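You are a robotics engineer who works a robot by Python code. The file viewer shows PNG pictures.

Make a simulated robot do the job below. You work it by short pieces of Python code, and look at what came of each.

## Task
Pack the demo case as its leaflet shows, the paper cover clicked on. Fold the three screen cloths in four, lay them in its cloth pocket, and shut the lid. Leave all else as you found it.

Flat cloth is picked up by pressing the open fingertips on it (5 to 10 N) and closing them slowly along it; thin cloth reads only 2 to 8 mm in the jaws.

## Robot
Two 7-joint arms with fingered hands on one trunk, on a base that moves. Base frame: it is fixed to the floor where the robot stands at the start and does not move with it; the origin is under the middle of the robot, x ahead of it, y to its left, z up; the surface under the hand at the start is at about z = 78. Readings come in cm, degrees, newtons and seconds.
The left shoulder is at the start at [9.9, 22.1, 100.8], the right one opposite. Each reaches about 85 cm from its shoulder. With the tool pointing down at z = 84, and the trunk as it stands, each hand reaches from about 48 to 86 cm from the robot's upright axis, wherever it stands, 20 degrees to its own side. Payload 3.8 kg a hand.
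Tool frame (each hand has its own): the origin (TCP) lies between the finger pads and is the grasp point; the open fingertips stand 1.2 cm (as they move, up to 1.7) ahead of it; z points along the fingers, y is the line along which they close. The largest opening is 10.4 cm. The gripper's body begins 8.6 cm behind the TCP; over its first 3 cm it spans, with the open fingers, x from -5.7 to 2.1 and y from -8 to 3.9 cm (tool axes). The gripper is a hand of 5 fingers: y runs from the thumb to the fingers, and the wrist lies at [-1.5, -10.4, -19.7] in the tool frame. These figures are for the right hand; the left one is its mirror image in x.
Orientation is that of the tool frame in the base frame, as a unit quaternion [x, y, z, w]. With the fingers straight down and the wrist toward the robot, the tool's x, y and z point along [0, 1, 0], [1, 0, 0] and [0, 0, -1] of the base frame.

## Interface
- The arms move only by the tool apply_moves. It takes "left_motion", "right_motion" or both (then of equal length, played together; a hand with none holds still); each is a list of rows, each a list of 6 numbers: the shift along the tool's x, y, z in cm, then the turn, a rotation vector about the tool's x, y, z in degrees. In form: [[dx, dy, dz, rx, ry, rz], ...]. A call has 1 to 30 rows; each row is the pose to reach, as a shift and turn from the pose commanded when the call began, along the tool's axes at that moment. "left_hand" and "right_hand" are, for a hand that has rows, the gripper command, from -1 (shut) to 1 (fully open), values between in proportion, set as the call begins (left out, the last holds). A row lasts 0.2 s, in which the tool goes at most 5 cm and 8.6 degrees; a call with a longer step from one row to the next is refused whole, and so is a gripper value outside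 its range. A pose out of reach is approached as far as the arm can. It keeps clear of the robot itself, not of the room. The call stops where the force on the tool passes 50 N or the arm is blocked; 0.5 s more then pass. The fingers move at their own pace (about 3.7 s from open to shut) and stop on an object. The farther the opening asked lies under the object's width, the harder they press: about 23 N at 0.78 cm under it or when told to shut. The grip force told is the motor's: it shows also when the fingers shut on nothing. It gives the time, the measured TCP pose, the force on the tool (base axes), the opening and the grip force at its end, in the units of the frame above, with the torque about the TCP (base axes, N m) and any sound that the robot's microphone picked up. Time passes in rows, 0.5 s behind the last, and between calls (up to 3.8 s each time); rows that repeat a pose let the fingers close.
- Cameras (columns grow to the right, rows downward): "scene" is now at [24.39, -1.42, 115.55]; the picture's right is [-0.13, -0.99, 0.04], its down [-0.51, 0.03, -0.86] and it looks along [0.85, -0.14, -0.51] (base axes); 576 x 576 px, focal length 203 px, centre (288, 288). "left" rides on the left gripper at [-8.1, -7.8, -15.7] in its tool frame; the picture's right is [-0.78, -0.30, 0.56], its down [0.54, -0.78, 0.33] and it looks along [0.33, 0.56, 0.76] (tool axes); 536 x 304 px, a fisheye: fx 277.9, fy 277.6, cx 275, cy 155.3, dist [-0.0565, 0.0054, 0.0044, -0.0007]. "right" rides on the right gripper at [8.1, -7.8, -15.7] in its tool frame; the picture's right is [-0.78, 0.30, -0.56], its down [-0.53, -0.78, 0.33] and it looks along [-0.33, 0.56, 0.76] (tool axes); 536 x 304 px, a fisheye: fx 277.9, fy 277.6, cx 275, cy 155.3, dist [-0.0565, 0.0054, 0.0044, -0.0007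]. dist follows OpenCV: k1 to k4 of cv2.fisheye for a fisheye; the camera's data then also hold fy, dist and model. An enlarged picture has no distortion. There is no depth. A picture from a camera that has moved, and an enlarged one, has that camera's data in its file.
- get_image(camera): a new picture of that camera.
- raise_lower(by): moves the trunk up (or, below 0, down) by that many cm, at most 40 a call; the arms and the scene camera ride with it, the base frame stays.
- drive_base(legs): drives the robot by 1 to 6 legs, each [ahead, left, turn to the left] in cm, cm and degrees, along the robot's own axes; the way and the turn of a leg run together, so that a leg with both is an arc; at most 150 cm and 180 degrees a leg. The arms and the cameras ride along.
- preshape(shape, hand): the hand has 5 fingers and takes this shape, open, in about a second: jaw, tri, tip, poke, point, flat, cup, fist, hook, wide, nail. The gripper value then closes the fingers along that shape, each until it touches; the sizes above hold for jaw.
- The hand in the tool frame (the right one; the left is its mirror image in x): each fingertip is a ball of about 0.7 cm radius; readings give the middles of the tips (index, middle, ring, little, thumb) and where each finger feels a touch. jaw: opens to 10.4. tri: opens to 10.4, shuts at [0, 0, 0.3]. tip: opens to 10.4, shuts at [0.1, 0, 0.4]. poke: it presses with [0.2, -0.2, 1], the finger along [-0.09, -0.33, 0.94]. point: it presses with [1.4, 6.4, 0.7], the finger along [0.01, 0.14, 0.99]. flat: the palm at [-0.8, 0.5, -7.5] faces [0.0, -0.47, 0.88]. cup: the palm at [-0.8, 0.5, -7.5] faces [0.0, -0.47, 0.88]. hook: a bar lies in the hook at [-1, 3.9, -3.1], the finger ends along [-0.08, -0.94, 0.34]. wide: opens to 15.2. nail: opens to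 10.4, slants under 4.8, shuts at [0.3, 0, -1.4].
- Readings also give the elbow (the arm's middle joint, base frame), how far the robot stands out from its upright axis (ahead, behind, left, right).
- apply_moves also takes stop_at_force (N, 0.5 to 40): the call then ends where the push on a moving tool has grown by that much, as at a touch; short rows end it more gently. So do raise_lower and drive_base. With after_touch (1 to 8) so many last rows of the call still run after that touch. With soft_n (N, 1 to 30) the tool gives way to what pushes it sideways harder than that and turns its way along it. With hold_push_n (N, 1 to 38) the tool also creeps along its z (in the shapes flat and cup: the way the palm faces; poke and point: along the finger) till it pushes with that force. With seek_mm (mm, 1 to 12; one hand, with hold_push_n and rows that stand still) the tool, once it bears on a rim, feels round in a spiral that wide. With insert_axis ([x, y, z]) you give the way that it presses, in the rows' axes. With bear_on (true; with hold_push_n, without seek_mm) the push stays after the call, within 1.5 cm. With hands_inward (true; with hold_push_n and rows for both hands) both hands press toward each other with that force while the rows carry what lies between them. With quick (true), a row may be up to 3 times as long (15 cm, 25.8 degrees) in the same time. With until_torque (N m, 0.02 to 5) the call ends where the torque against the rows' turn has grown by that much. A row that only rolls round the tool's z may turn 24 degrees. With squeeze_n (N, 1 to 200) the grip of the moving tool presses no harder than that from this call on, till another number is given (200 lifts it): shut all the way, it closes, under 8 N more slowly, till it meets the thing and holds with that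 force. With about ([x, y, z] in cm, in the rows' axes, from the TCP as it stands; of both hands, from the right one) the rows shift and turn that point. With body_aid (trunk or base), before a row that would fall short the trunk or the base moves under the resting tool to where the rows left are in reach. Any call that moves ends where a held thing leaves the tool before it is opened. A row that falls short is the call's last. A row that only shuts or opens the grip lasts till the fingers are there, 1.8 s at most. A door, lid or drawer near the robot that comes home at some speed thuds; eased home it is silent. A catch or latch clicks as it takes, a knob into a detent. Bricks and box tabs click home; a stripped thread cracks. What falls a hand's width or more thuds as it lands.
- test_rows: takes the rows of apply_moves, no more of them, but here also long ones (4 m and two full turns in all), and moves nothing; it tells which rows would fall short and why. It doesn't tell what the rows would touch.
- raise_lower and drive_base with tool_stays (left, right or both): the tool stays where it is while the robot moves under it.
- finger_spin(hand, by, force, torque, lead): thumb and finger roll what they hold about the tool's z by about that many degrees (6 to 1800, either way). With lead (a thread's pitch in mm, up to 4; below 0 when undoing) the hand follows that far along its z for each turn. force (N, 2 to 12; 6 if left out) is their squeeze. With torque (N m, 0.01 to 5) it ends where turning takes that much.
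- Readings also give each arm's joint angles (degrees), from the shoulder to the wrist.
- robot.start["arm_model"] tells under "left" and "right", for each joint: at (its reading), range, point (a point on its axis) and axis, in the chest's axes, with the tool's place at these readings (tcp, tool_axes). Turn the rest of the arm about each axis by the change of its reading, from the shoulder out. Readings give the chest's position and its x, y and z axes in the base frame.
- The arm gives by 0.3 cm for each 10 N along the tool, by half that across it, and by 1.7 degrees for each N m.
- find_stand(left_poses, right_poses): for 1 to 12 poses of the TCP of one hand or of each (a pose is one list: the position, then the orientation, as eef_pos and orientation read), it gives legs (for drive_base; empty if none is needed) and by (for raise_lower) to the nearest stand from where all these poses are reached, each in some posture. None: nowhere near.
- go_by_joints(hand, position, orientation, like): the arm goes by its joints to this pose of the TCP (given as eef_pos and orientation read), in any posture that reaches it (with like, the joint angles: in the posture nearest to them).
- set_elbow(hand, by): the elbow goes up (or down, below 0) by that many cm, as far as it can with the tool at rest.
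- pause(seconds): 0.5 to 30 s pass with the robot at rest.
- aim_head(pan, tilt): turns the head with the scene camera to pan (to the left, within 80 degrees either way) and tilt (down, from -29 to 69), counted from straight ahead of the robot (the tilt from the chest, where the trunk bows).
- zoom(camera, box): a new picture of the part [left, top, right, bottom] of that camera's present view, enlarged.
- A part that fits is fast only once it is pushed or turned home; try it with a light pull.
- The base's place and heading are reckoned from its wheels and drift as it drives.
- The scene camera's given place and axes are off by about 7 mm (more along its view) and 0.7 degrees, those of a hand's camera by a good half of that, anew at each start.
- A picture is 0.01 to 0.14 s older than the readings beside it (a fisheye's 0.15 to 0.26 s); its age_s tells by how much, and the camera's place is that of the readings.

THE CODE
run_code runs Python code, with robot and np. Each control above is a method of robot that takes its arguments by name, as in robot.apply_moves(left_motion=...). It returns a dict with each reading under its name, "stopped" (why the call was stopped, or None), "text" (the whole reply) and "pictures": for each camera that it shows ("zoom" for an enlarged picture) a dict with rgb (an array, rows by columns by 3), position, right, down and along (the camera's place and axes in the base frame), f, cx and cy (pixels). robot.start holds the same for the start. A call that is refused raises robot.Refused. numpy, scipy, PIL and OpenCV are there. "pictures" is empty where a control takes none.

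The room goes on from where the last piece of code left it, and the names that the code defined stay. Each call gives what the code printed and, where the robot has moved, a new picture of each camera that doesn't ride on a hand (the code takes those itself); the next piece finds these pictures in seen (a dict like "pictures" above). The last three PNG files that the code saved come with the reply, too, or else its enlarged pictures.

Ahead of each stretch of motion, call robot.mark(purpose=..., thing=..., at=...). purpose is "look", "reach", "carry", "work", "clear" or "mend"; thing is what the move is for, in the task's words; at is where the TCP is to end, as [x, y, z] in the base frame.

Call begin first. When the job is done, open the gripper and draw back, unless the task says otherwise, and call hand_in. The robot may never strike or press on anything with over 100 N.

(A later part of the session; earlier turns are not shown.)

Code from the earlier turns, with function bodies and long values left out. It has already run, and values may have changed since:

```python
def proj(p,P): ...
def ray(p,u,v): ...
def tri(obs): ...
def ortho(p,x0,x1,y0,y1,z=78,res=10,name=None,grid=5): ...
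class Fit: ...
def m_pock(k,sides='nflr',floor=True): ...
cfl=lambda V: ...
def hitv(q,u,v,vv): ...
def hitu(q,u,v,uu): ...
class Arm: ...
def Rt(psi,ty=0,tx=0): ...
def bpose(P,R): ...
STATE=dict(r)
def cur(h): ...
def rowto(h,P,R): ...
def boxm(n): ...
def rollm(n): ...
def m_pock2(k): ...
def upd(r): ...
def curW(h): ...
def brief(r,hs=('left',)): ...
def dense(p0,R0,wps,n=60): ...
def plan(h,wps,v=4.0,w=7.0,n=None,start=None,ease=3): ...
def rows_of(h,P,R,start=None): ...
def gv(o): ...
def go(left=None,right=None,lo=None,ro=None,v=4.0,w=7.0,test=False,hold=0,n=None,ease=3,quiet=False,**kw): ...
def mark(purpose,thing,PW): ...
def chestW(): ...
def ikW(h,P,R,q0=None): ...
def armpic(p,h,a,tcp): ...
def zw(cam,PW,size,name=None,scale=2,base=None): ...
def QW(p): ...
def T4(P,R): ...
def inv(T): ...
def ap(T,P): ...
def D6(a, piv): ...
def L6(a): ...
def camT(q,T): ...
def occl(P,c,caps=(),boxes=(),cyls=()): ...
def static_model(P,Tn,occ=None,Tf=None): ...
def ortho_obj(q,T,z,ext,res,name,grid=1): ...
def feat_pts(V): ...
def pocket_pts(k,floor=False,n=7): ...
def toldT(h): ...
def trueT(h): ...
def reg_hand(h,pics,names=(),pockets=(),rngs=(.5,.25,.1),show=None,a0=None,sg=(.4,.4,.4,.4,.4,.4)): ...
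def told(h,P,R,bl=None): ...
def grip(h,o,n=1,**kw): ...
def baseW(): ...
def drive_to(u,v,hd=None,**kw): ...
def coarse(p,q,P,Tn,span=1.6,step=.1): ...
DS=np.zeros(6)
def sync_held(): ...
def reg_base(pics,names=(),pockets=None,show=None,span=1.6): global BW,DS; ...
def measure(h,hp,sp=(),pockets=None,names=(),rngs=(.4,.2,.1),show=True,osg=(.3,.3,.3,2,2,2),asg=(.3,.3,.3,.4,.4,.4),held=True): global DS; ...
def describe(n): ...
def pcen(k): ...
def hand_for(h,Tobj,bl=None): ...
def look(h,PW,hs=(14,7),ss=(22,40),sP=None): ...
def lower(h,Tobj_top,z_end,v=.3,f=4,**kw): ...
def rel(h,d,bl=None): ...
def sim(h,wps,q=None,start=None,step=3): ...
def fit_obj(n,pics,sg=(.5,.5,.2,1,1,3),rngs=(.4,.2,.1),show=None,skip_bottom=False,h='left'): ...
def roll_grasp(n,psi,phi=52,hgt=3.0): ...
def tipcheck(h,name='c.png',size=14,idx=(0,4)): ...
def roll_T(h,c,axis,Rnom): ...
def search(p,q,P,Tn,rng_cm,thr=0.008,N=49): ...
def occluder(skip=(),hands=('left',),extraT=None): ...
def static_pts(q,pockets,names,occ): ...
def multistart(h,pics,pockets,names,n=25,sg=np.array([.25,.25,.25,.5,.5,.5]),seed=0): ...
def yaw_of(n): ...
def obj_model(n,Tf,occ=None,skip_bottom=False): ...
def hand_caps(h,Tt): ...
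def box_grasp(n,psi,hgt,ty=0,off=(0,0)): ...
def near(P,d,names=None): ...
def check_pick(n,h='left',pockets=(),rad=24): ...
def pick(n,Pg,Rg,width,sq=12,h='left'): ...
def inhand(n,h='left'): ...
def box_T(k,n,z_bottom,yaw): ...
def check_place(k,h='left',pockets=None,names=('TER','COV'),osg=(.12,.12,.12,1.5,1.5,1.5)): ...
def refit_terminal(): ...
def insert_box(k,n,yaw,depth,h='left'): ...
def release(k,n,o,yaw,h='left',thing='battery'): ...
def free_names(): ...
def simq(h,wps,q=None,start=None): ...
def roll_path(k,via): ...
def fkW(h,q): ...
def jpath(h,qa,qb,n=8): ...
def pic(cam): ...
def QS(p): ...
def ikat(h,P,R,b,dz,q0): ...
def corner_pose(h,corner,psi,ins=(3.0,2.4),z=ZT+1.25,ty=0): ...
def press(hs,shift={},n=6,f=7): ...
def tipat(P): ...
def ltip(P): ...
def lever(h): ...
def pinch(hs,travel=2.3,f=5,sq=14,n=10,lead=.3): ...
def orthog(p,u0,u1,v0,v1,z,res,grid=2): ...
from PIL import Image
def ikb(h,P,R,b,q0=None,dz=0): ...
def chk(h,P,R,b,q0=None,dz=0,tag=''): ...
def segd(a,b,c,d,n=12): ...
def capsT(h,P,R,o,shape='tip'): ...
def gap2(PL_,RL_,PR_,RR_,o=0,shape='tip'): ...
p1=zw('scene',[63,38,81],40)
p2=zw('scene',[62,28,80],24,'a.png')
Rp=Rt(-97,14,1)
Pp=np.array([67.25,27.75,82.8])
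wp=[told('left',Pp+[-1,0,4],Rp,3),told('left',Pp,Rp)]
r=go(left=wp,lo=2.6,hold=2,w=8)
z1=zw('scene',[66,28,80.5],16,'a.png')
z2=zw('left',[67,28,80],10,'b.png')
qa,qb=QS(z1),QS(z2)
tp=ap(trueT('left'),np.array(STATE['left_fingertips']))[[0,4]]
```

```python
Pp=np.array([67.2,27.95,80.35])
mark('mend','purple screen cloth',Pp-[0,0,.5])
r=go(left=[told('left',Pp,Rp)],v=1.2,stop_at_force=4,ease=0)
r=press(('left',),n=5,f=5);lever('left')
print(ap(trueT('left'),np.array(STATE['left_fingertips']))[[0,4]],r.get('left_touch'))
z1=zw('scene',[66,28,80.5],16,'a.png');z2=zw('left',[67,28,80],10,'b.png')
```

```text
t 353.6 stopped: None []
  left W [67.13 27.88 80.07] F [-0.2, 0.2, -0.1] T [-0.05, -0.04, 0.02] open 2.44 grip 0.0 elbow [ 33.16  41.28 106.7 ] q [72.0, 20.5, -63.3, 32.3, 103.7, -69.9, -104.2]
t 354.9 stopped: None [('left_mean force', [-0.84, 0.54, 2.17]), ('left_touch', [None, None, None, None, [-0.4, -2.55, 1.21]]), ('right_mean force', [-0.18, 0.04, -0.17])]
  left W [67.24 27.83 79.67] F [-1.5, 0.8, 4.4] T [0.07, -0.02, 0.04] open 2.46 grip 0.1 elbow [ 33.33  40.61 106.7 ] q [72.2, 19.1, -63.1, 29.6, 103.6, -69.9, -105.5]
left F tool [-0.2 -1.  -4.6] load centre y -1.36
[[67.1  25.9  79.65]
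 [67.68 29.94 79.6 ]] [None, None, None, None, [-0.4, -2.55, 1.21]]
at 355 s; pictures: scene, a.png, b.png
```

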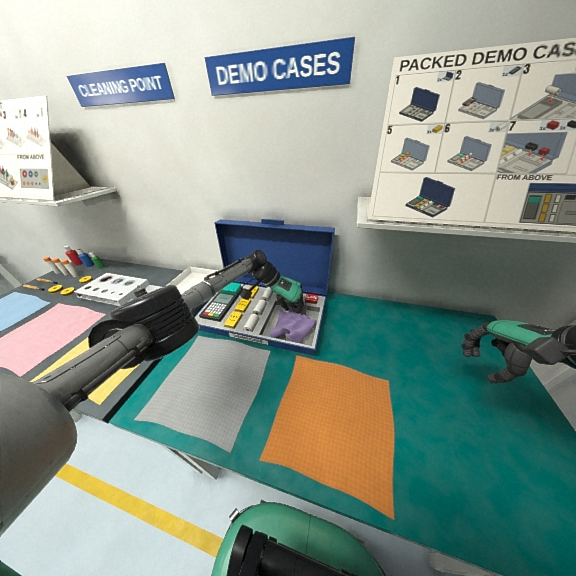

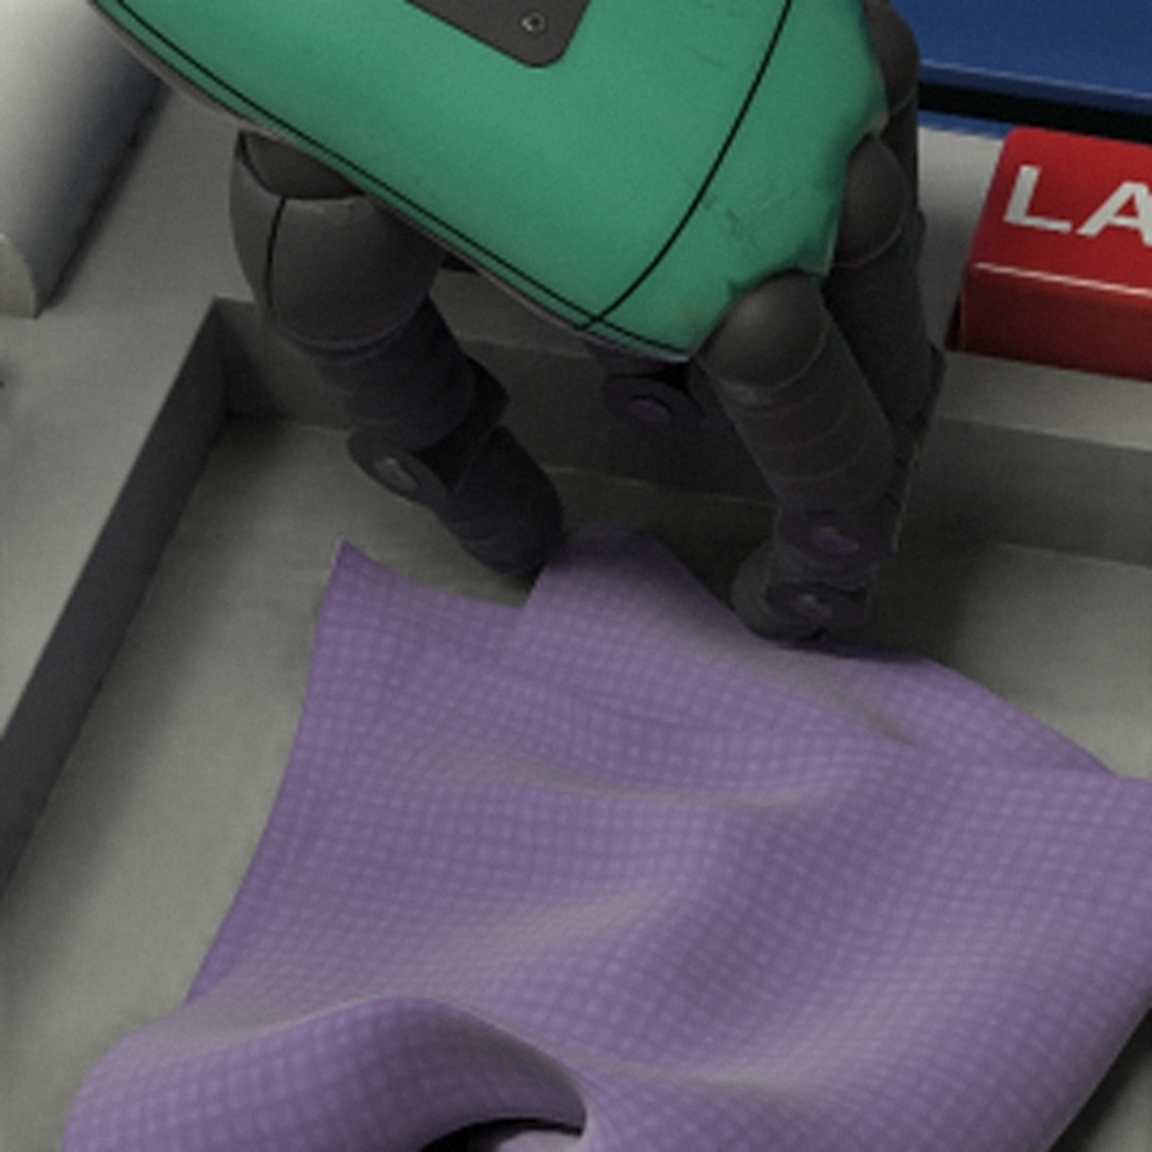

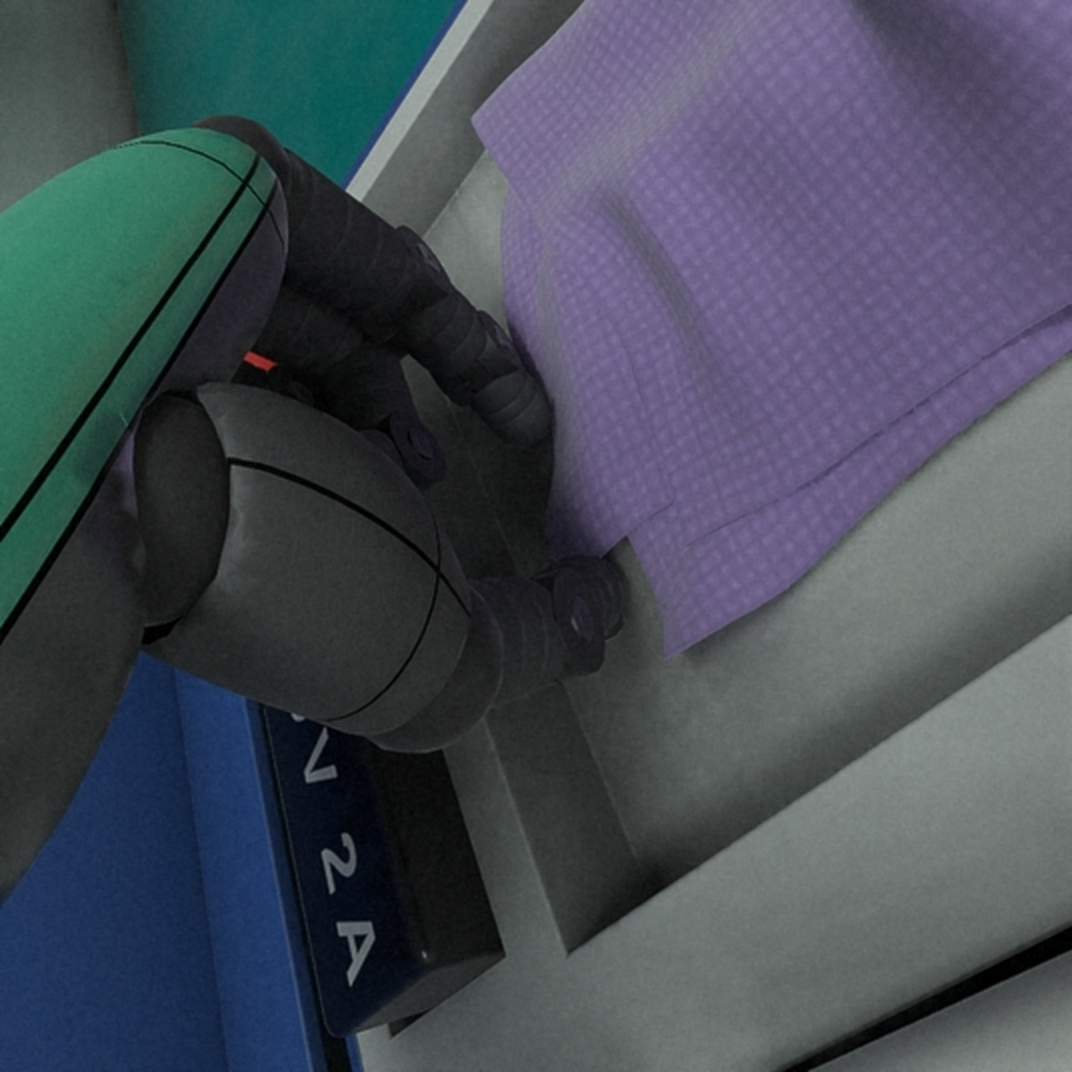

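```python
z3=zw('left',[67.2,27,79.3],4.5,'a.png');z4=zw('scene',[67.2,27,79.3],8,'b.png')
qb=QS(z2);ortho(qb,62,72,22,34,78.9,80,'c.png',1)
```

```text
at 355 s; pictures: a.png, b.png, c.png
```

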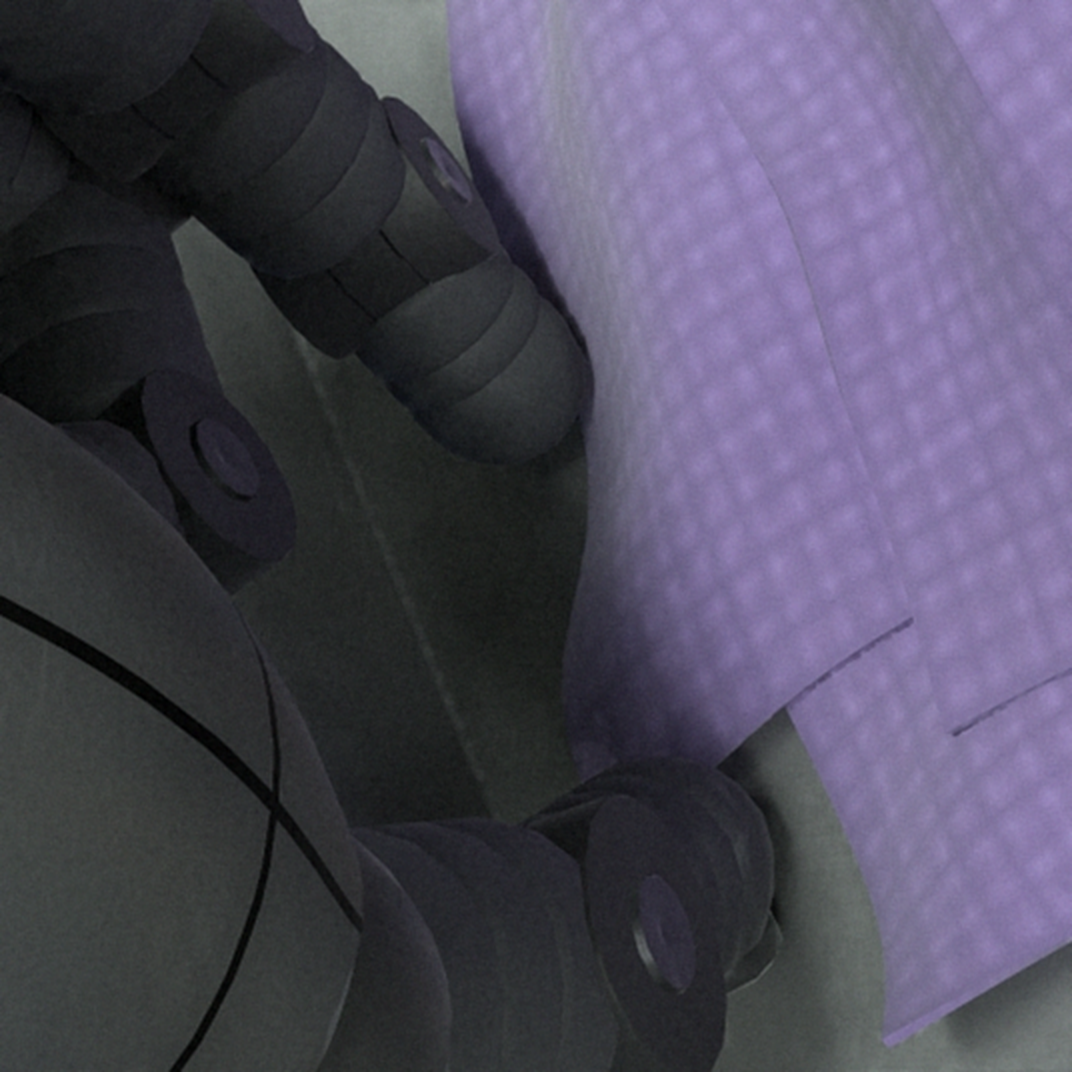

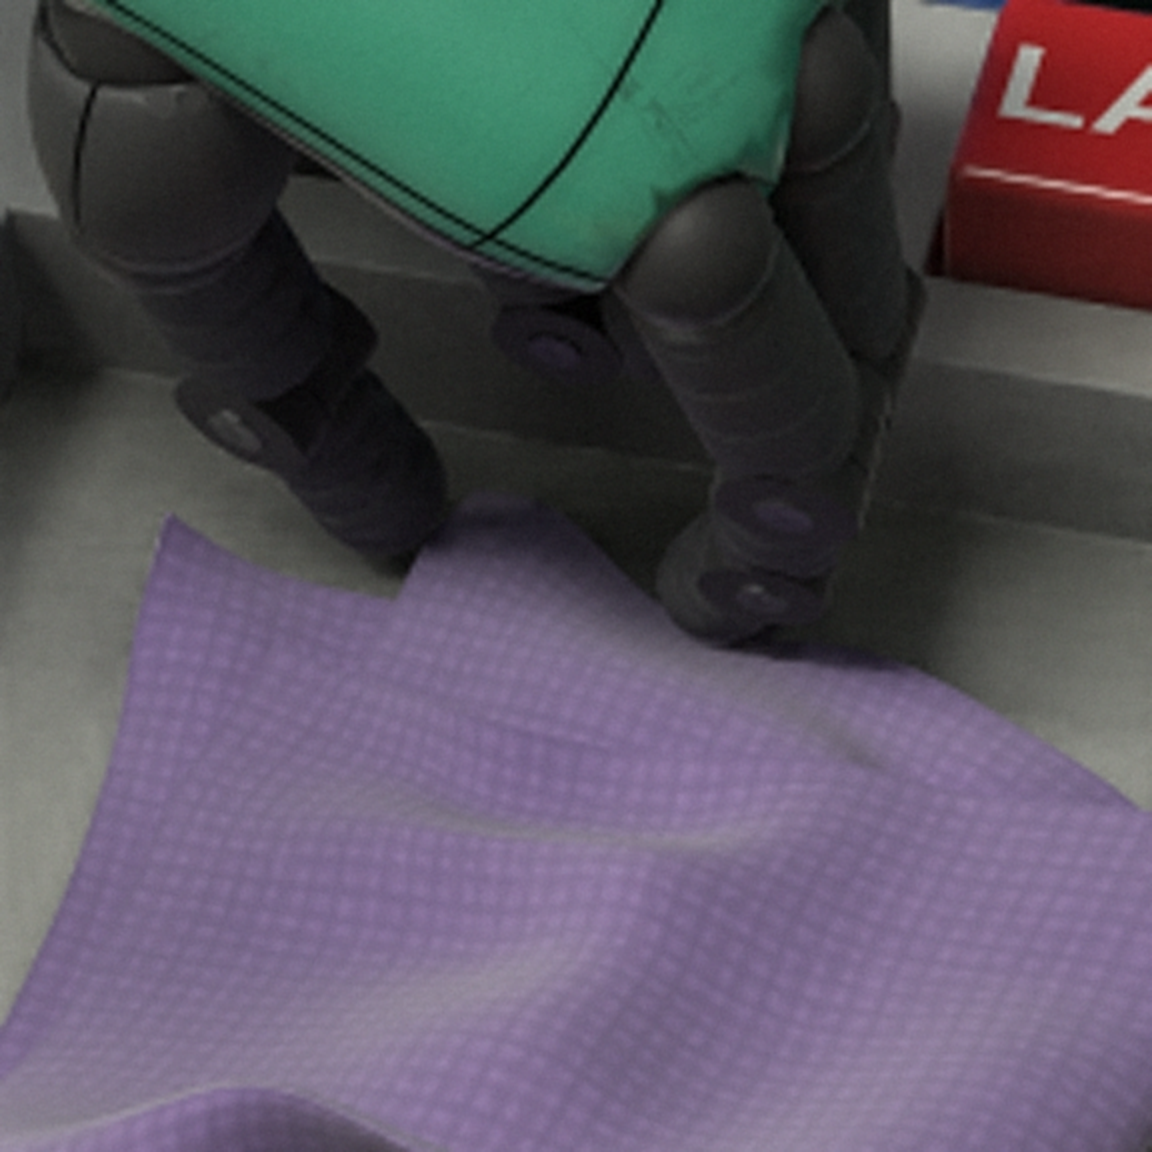

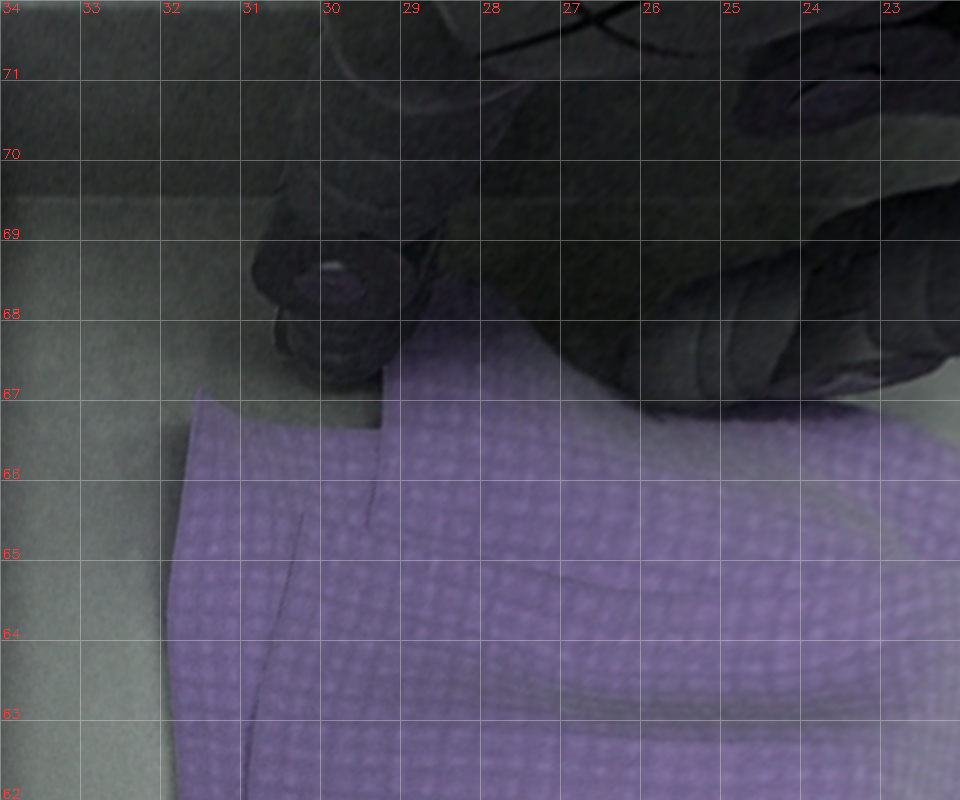

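```python
rows=[[-min(.45,.1*k),min(.5,.12*k),0,0,0,0] for k in range(1,9)]
r=upd(robot.apply_moves(left_motion=rows,left_hand=-1,hold_push_n=4,squeeze_n=14));brief(r,('left',))
print(ap(trueT('left'),np.array(STATE['left_fingertips']))[[0,4]])
z1=zw('scene',[66,28,80.5],12,'a.png');z2=zw('left',[67,27.5,80],6,'b.png')
```

```text
t 356.9 stopped: None [('left_mean force', [-0.2, 1.46, 4.74]), ('left_touch', [None, None, None, None, [-0.11, -1.32, 1.34]]), ('right_mean force', [-0.28, 0.06, -0.31])]
  left W [66.71 27.42 79.66] F [-0.5, 1.4, 4.3] T [0.03, 0.01, -0.01] open 0.0 grip 13.6 elbow [ 32.82  41.65 106.2 ] q [70.8, 21.4, -63.2, 35.1, 103.1, -68.8, -102.8]
[[66.71 27.1  79.46]
 [67.14 28.3  79.52]]
at 357 s; pictures: scene, a.png, b.png
```

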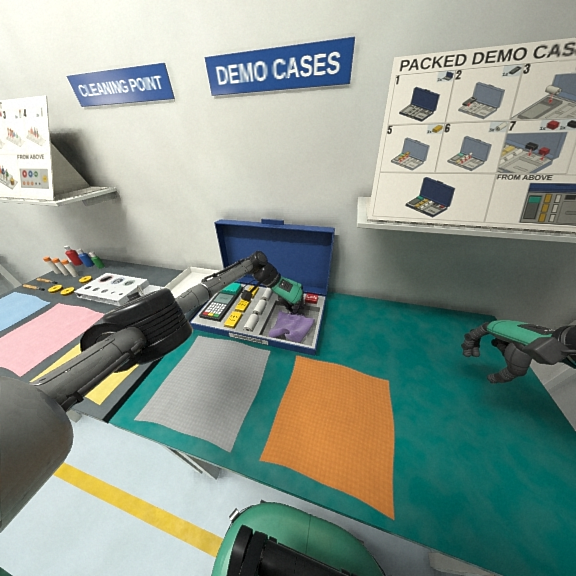

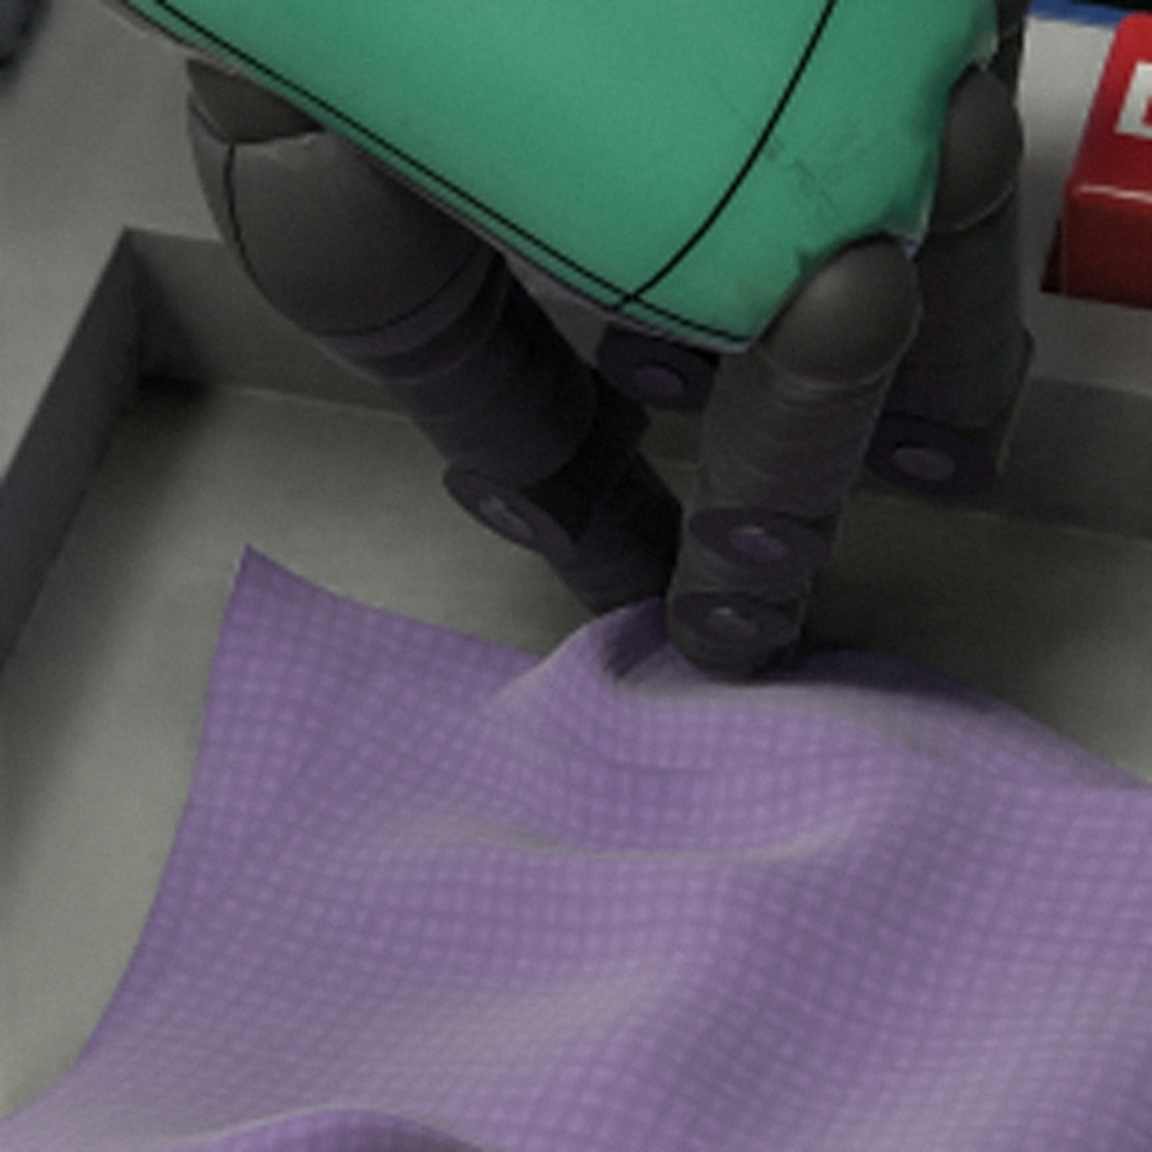

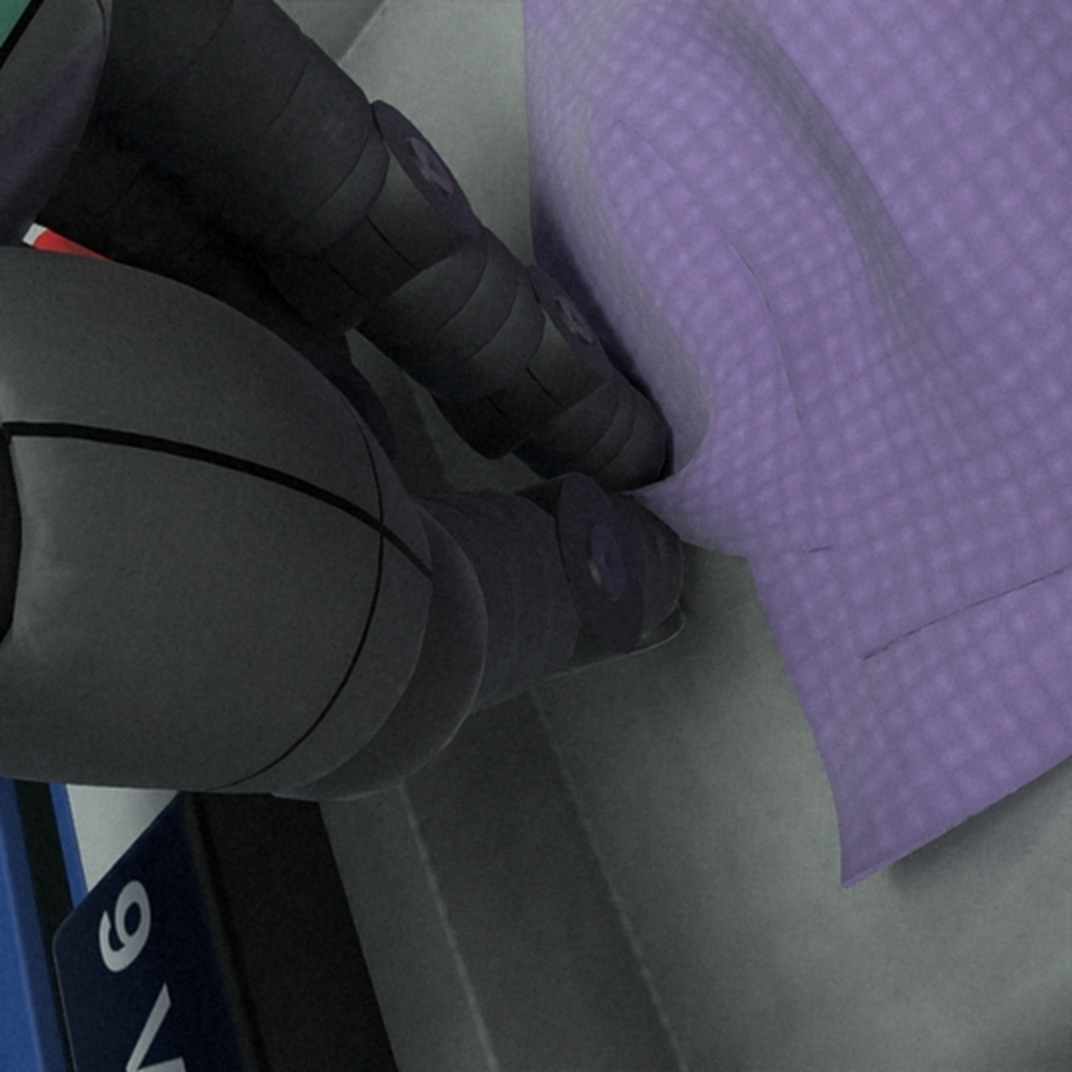

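```python
P1=np.array([60,26.5,98.])
wp=[rel('left',[-.3,0,3],2),(P1,Rt(-60,10))]
sim('left',wp,step=3)
mark('mend','purple screen cloth',P1)
r=go(left=wp,v=2.5,hold=2)
z1=zw('scene',[60,26,88],34,'a.png');Image.fromarray(pic('left')['rgb']).resize((1072,608),Image.LANCZOS).save('b.png')
```

```text
[64.8 27.2 86.5] [ 66.  33. -53.  63.  91. -69. -76.] err 0.0 elbow [ 30.  47. 105.] wrist [ 61.  38. 106.]
   [61.2 26.7 95.1] [ 70.  45. -57.  89.  82. -65. -35.] err 0.0 elbow [ 27.  52. 109.] wrist [ 55.  36. 115.]
   [60.  26.5 98. ] [ 75.  48. -60.  95.  80. -66. -22.] err 0.0 elbow [ 27.  54. 111.] wrist [ 53.  35. 118.]
t 359.6 stopped: None [('left_mean force', [-0.3, 0.37, -0.36]), ('right_mean force', [-0.26, 0.17, -0.15])]
  left W [60.04 26.56 97.84] F [-0.2, 0.3, -0.5] T [-0.05, -0.06, -0.02] open 0.0 grip 5.6 elbow [ 27.22  53.92 111.71] q [78.1, 49.5, -65.2, 95.0, 82.7, -63.6, -22.4]
at 361 s; pictures: scene, a.png, b.png
```

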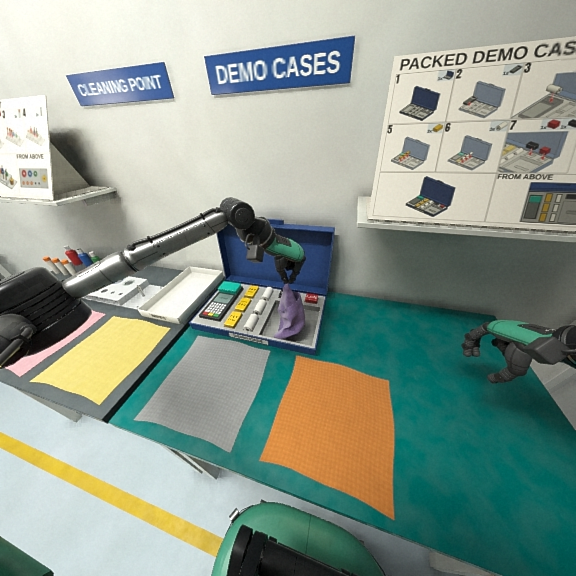

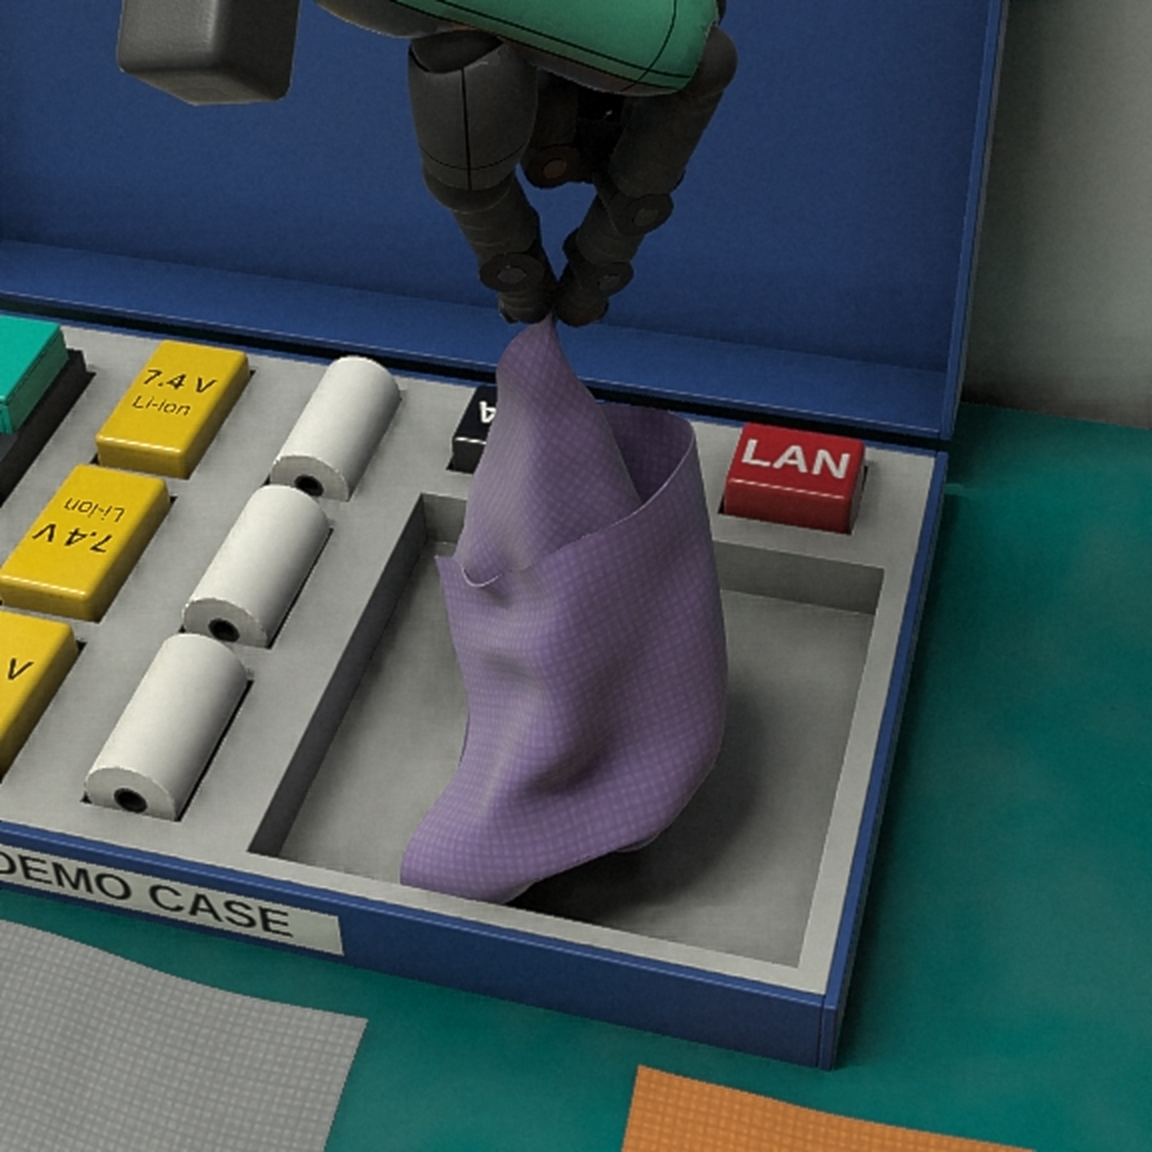

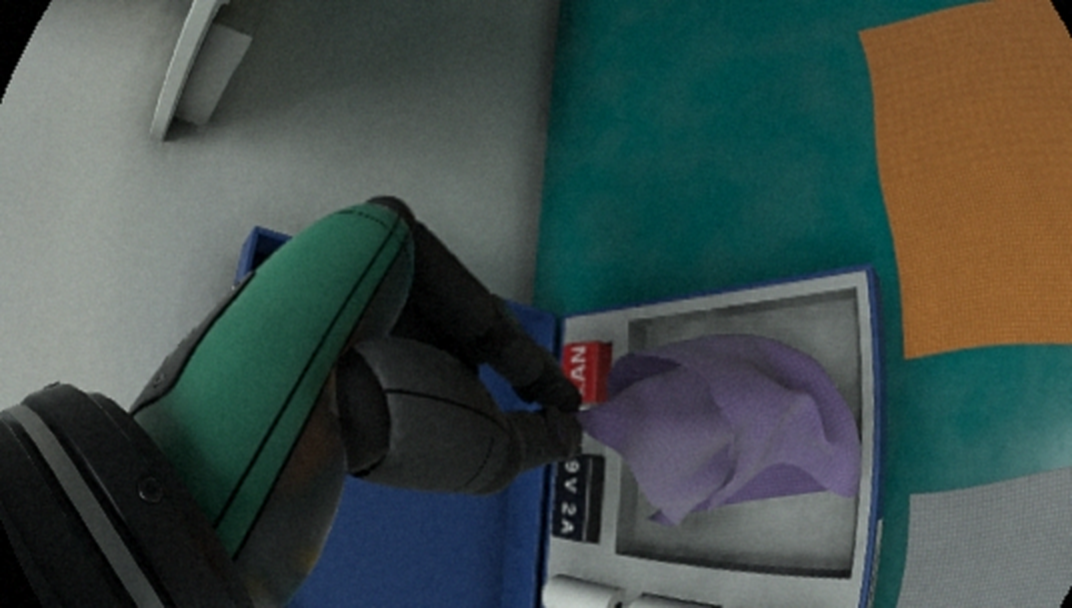

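```python
P1=np.array([52,20,117.])
wp=[(np.array([58.5,26,112.]),Rt(-45,5),5),(P1,Rt(-35,0))]
sim('left',wp,step=3)
go(left=wp,v=2.5,test=True)
mark('mend','purple screen cloth',P1)
r=go(left=wp,v=2.5,hold=2)
z1=zw('scene',[52,20,100],48,'a.png');Image.fromarray(pic('left')['rgb']).resize((1072,608),Image.LANCZOS).save('b.png');Image.fromarray(pic('right')['rgb']).resize((1072,608),Image.LANCZOS).save('c.png')
```

```text
[ 59.2  26.3 105.7] [ 88.  49. -66.  96.  85. -71.  -9.] err 0.0 elbow [ 28.  54. 115.] wrist [ 52.  34. 125.]
   [ 54.5  22.3 115.1] [106.  48. -72. 101.  89. -78.  16.] err 0.01 elbow [ 28.  53. 122.] wrist [ 47.  30. 135.]
   [ 52.  20. 117.] [111.  46. -74. 105.  91. -79.  26.] err 0.01 elbow [ 28.  53. 123.] wrist [ 44.  27. 137.]
12 rows: every row is in reach
left 
t 363.4 stopped: None [('left_mean force', [-0.19, 0.29, -0.32]), ('right_mean force', [-0.25, 0.28, -0.05])]
  left W [ 51.99  19.92 117.01] F [-0.1, 0.4, -0.3] T [-0.06, -0.03, -0.03] open 0.0 grip 6.5 elbow [ 29.84  51.51 120.  ] q [99.8, 43.0, -60.5, 104.8, 83.6, -86.9, 26.3]
at 365 s; pictures: scene, a.png, b.png, c.png
```

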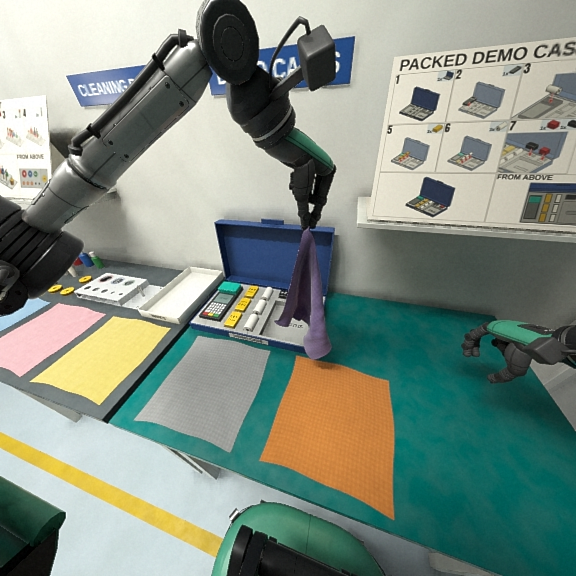

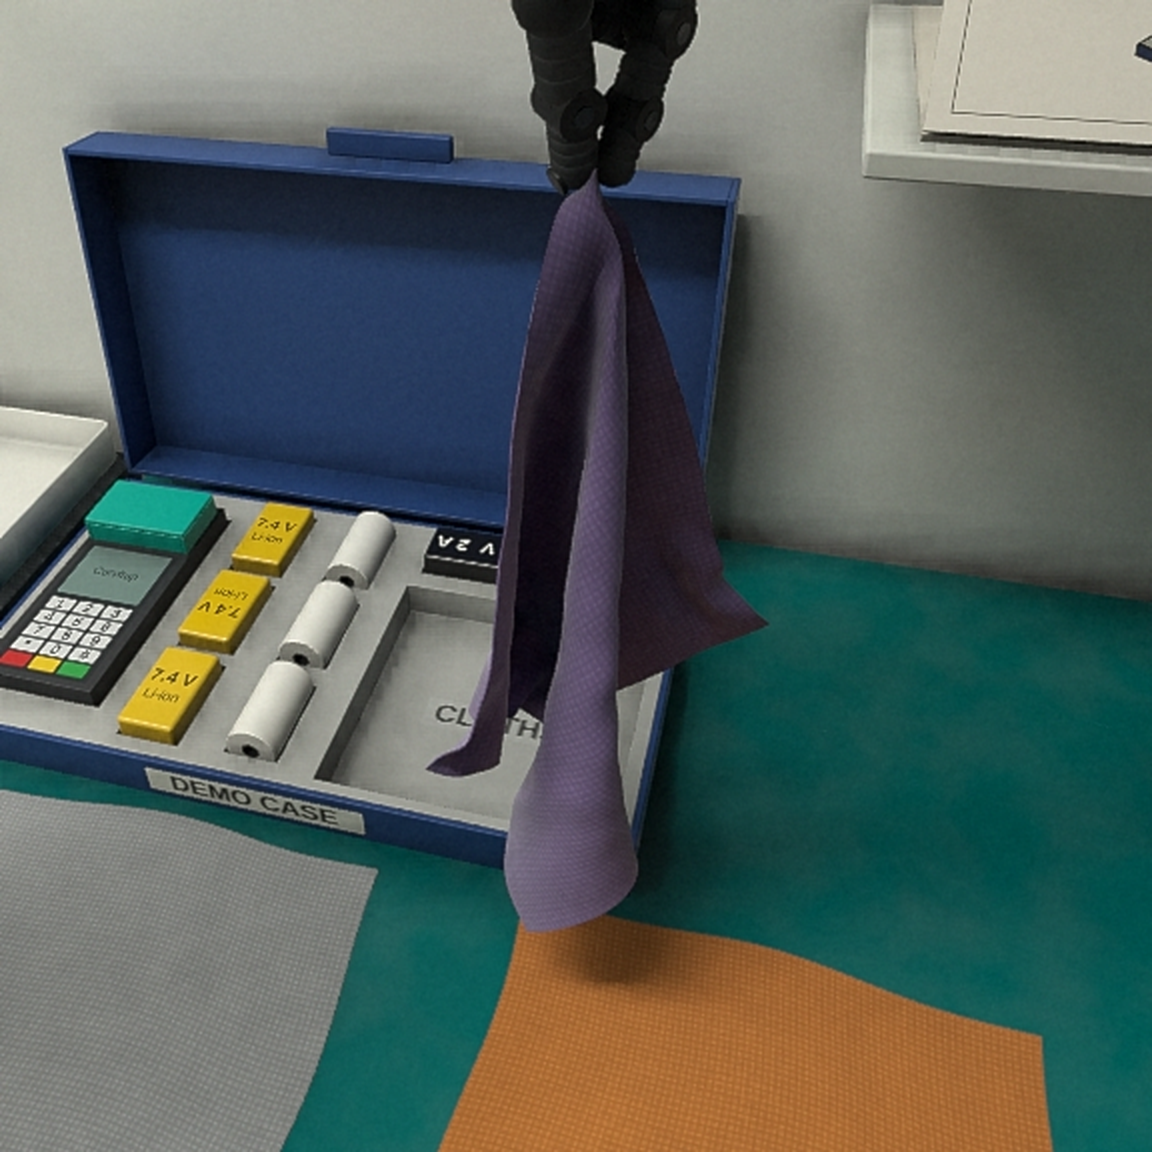

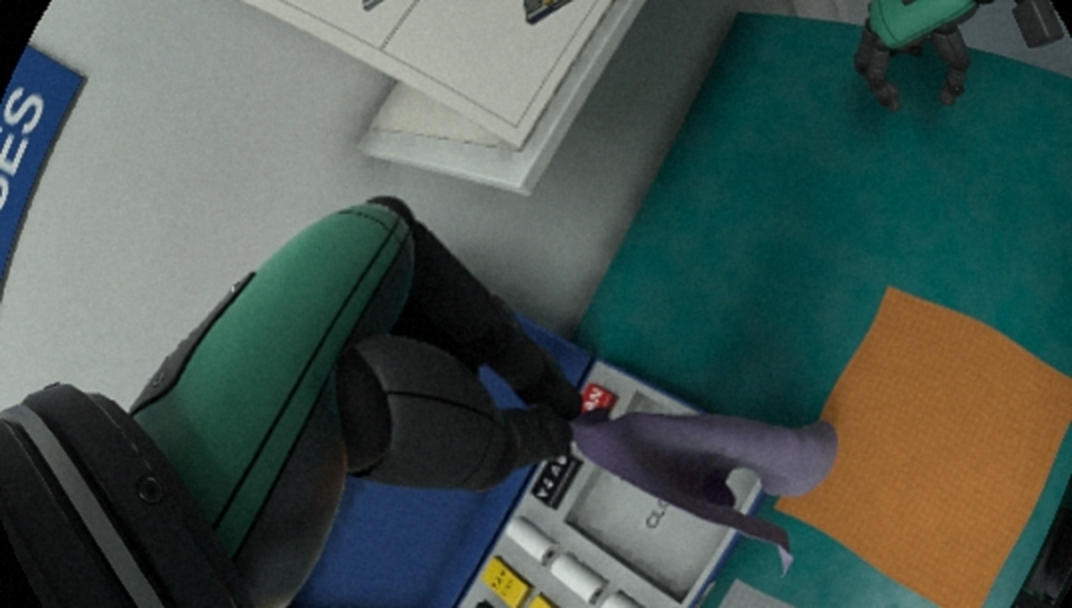

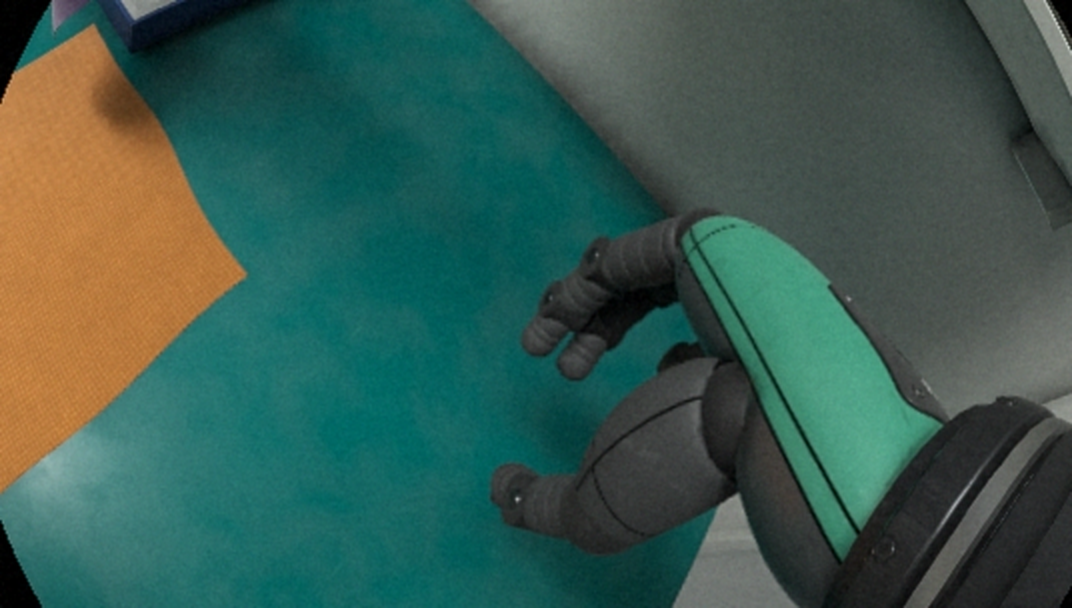

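```python
z1=zw('scene',[52,20,100],48,'a.png');qa=QS(z1)
G_=ap(trueT('left'),np.array([[0,0,.4]]))[0]
def onsphere(q,px,py,C_,rad_):
    d=ray(q,px,py);o=q['position']-C_;b_=o@d;disc=b_*b_-(o@o-rad_**2)
    return [q['position']+d*(-b_+s*np.sqrt(max(disc,0))) for s in(-1,1)]
print(G_,onsphere(qa,768/2,623/2,G_,24),onsphere(qa,768/2,623/2,G_,23),onsphere(qa,427/2,770/2,G_,23.5))
for psi,ty,tx in [(0,85,0),(-20,85,0),(20,85,0),(-30,80,0)]:
    R=Rt(psi,ty,tx);P=np.array([57,13.5,94.])-R[:,2]*6
    chk('right',P,R,baseW(),tag=f'{psi} {ty}')
```

```text
[ 52.09  19.97 116.91] [array([ 29.15,  13.62, 120.  ]), array([56.97, 12.52, 94.62])] [array([ 30.11,  13.58, 119.13]), array([56.02, 12.56, 95.49])] [array([ 28.65,  18.38, 116.19]), array([44.87, 24.77, 95.07])]
0 85 r [57.   7.5 94.5] [ 18.  24. -17.  97.  95. -37.  21.] err 0.00 m 47 elb [ 15. -22.  91.] wr [ 47. -12.  95.] d 46
-20 85 r [55.   7.9 94.5] [  8.  28. -24. 114.  29. -15.  85.] err 0.00 m 30 elb [ 10. -23.  91.] wr [38. -7. 95.] d 39
20 85 r [59.   7.9 94.5] [ 36.  15. -13.  70. 102. -66.   6.] err 0.00 m 38 elb [ 23. -18.  94.] wr [ 56. -14.  95.] d 54
-30 80 r [54.   8.4 95. ] [  1.  16. -21. 122.   2. -28.  95.] err 0.01 m 22 elb [  7. -18.  89.] wr [35. -3. 97.] d 36
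at 369 s; pictures: a.png
```

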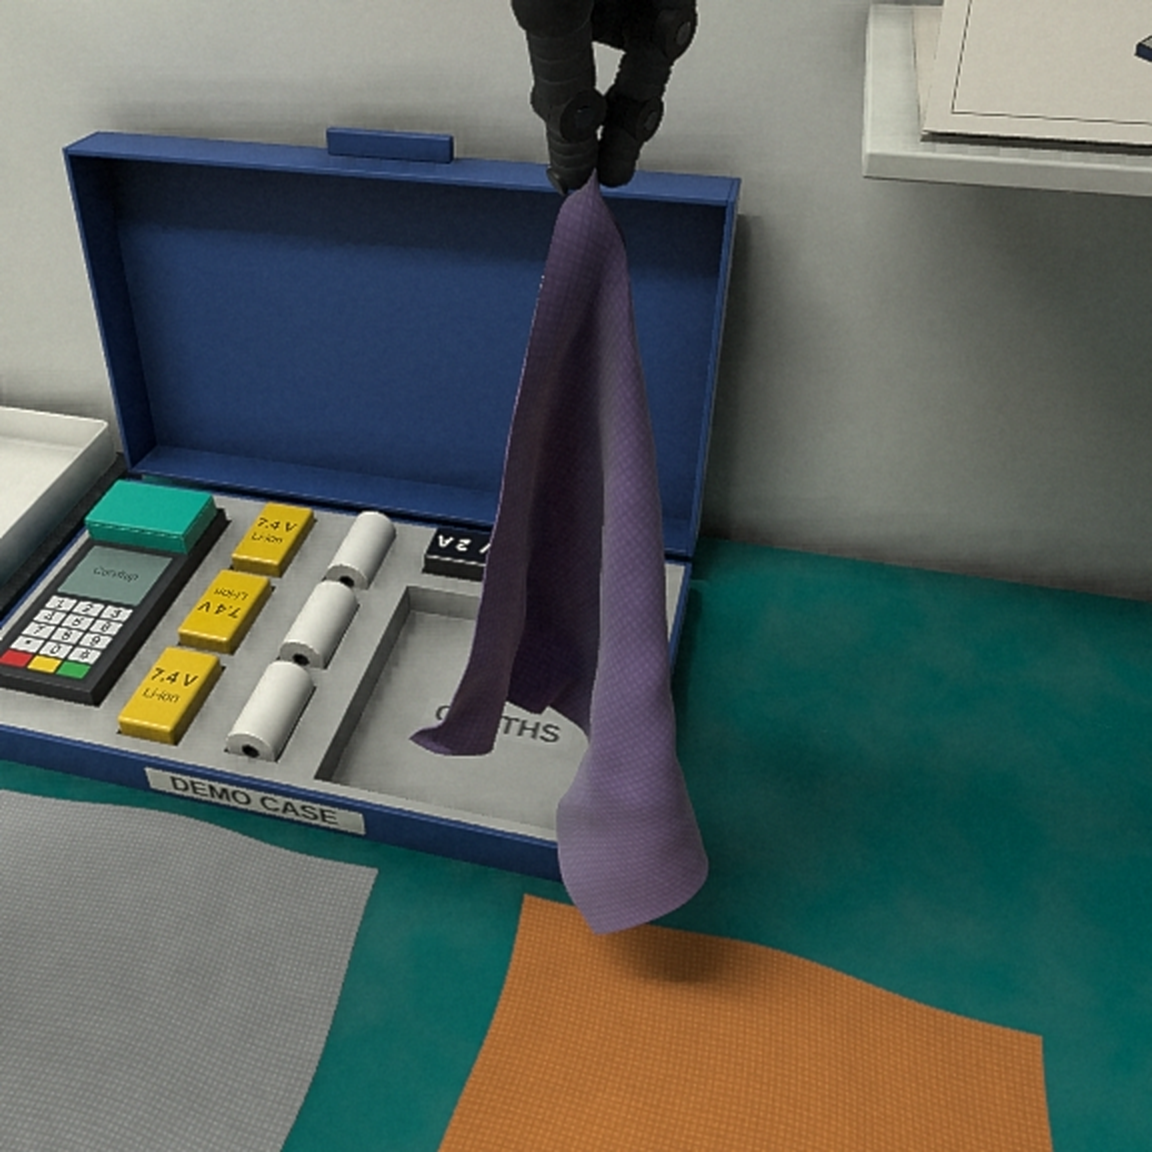

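```python
z1=zw('scene',[52,20,100],48,'a.png');z2=zw('left',[53,19,100],26,'b.png')
```

```text
at 369 s; pictures: a.png, b.png
```

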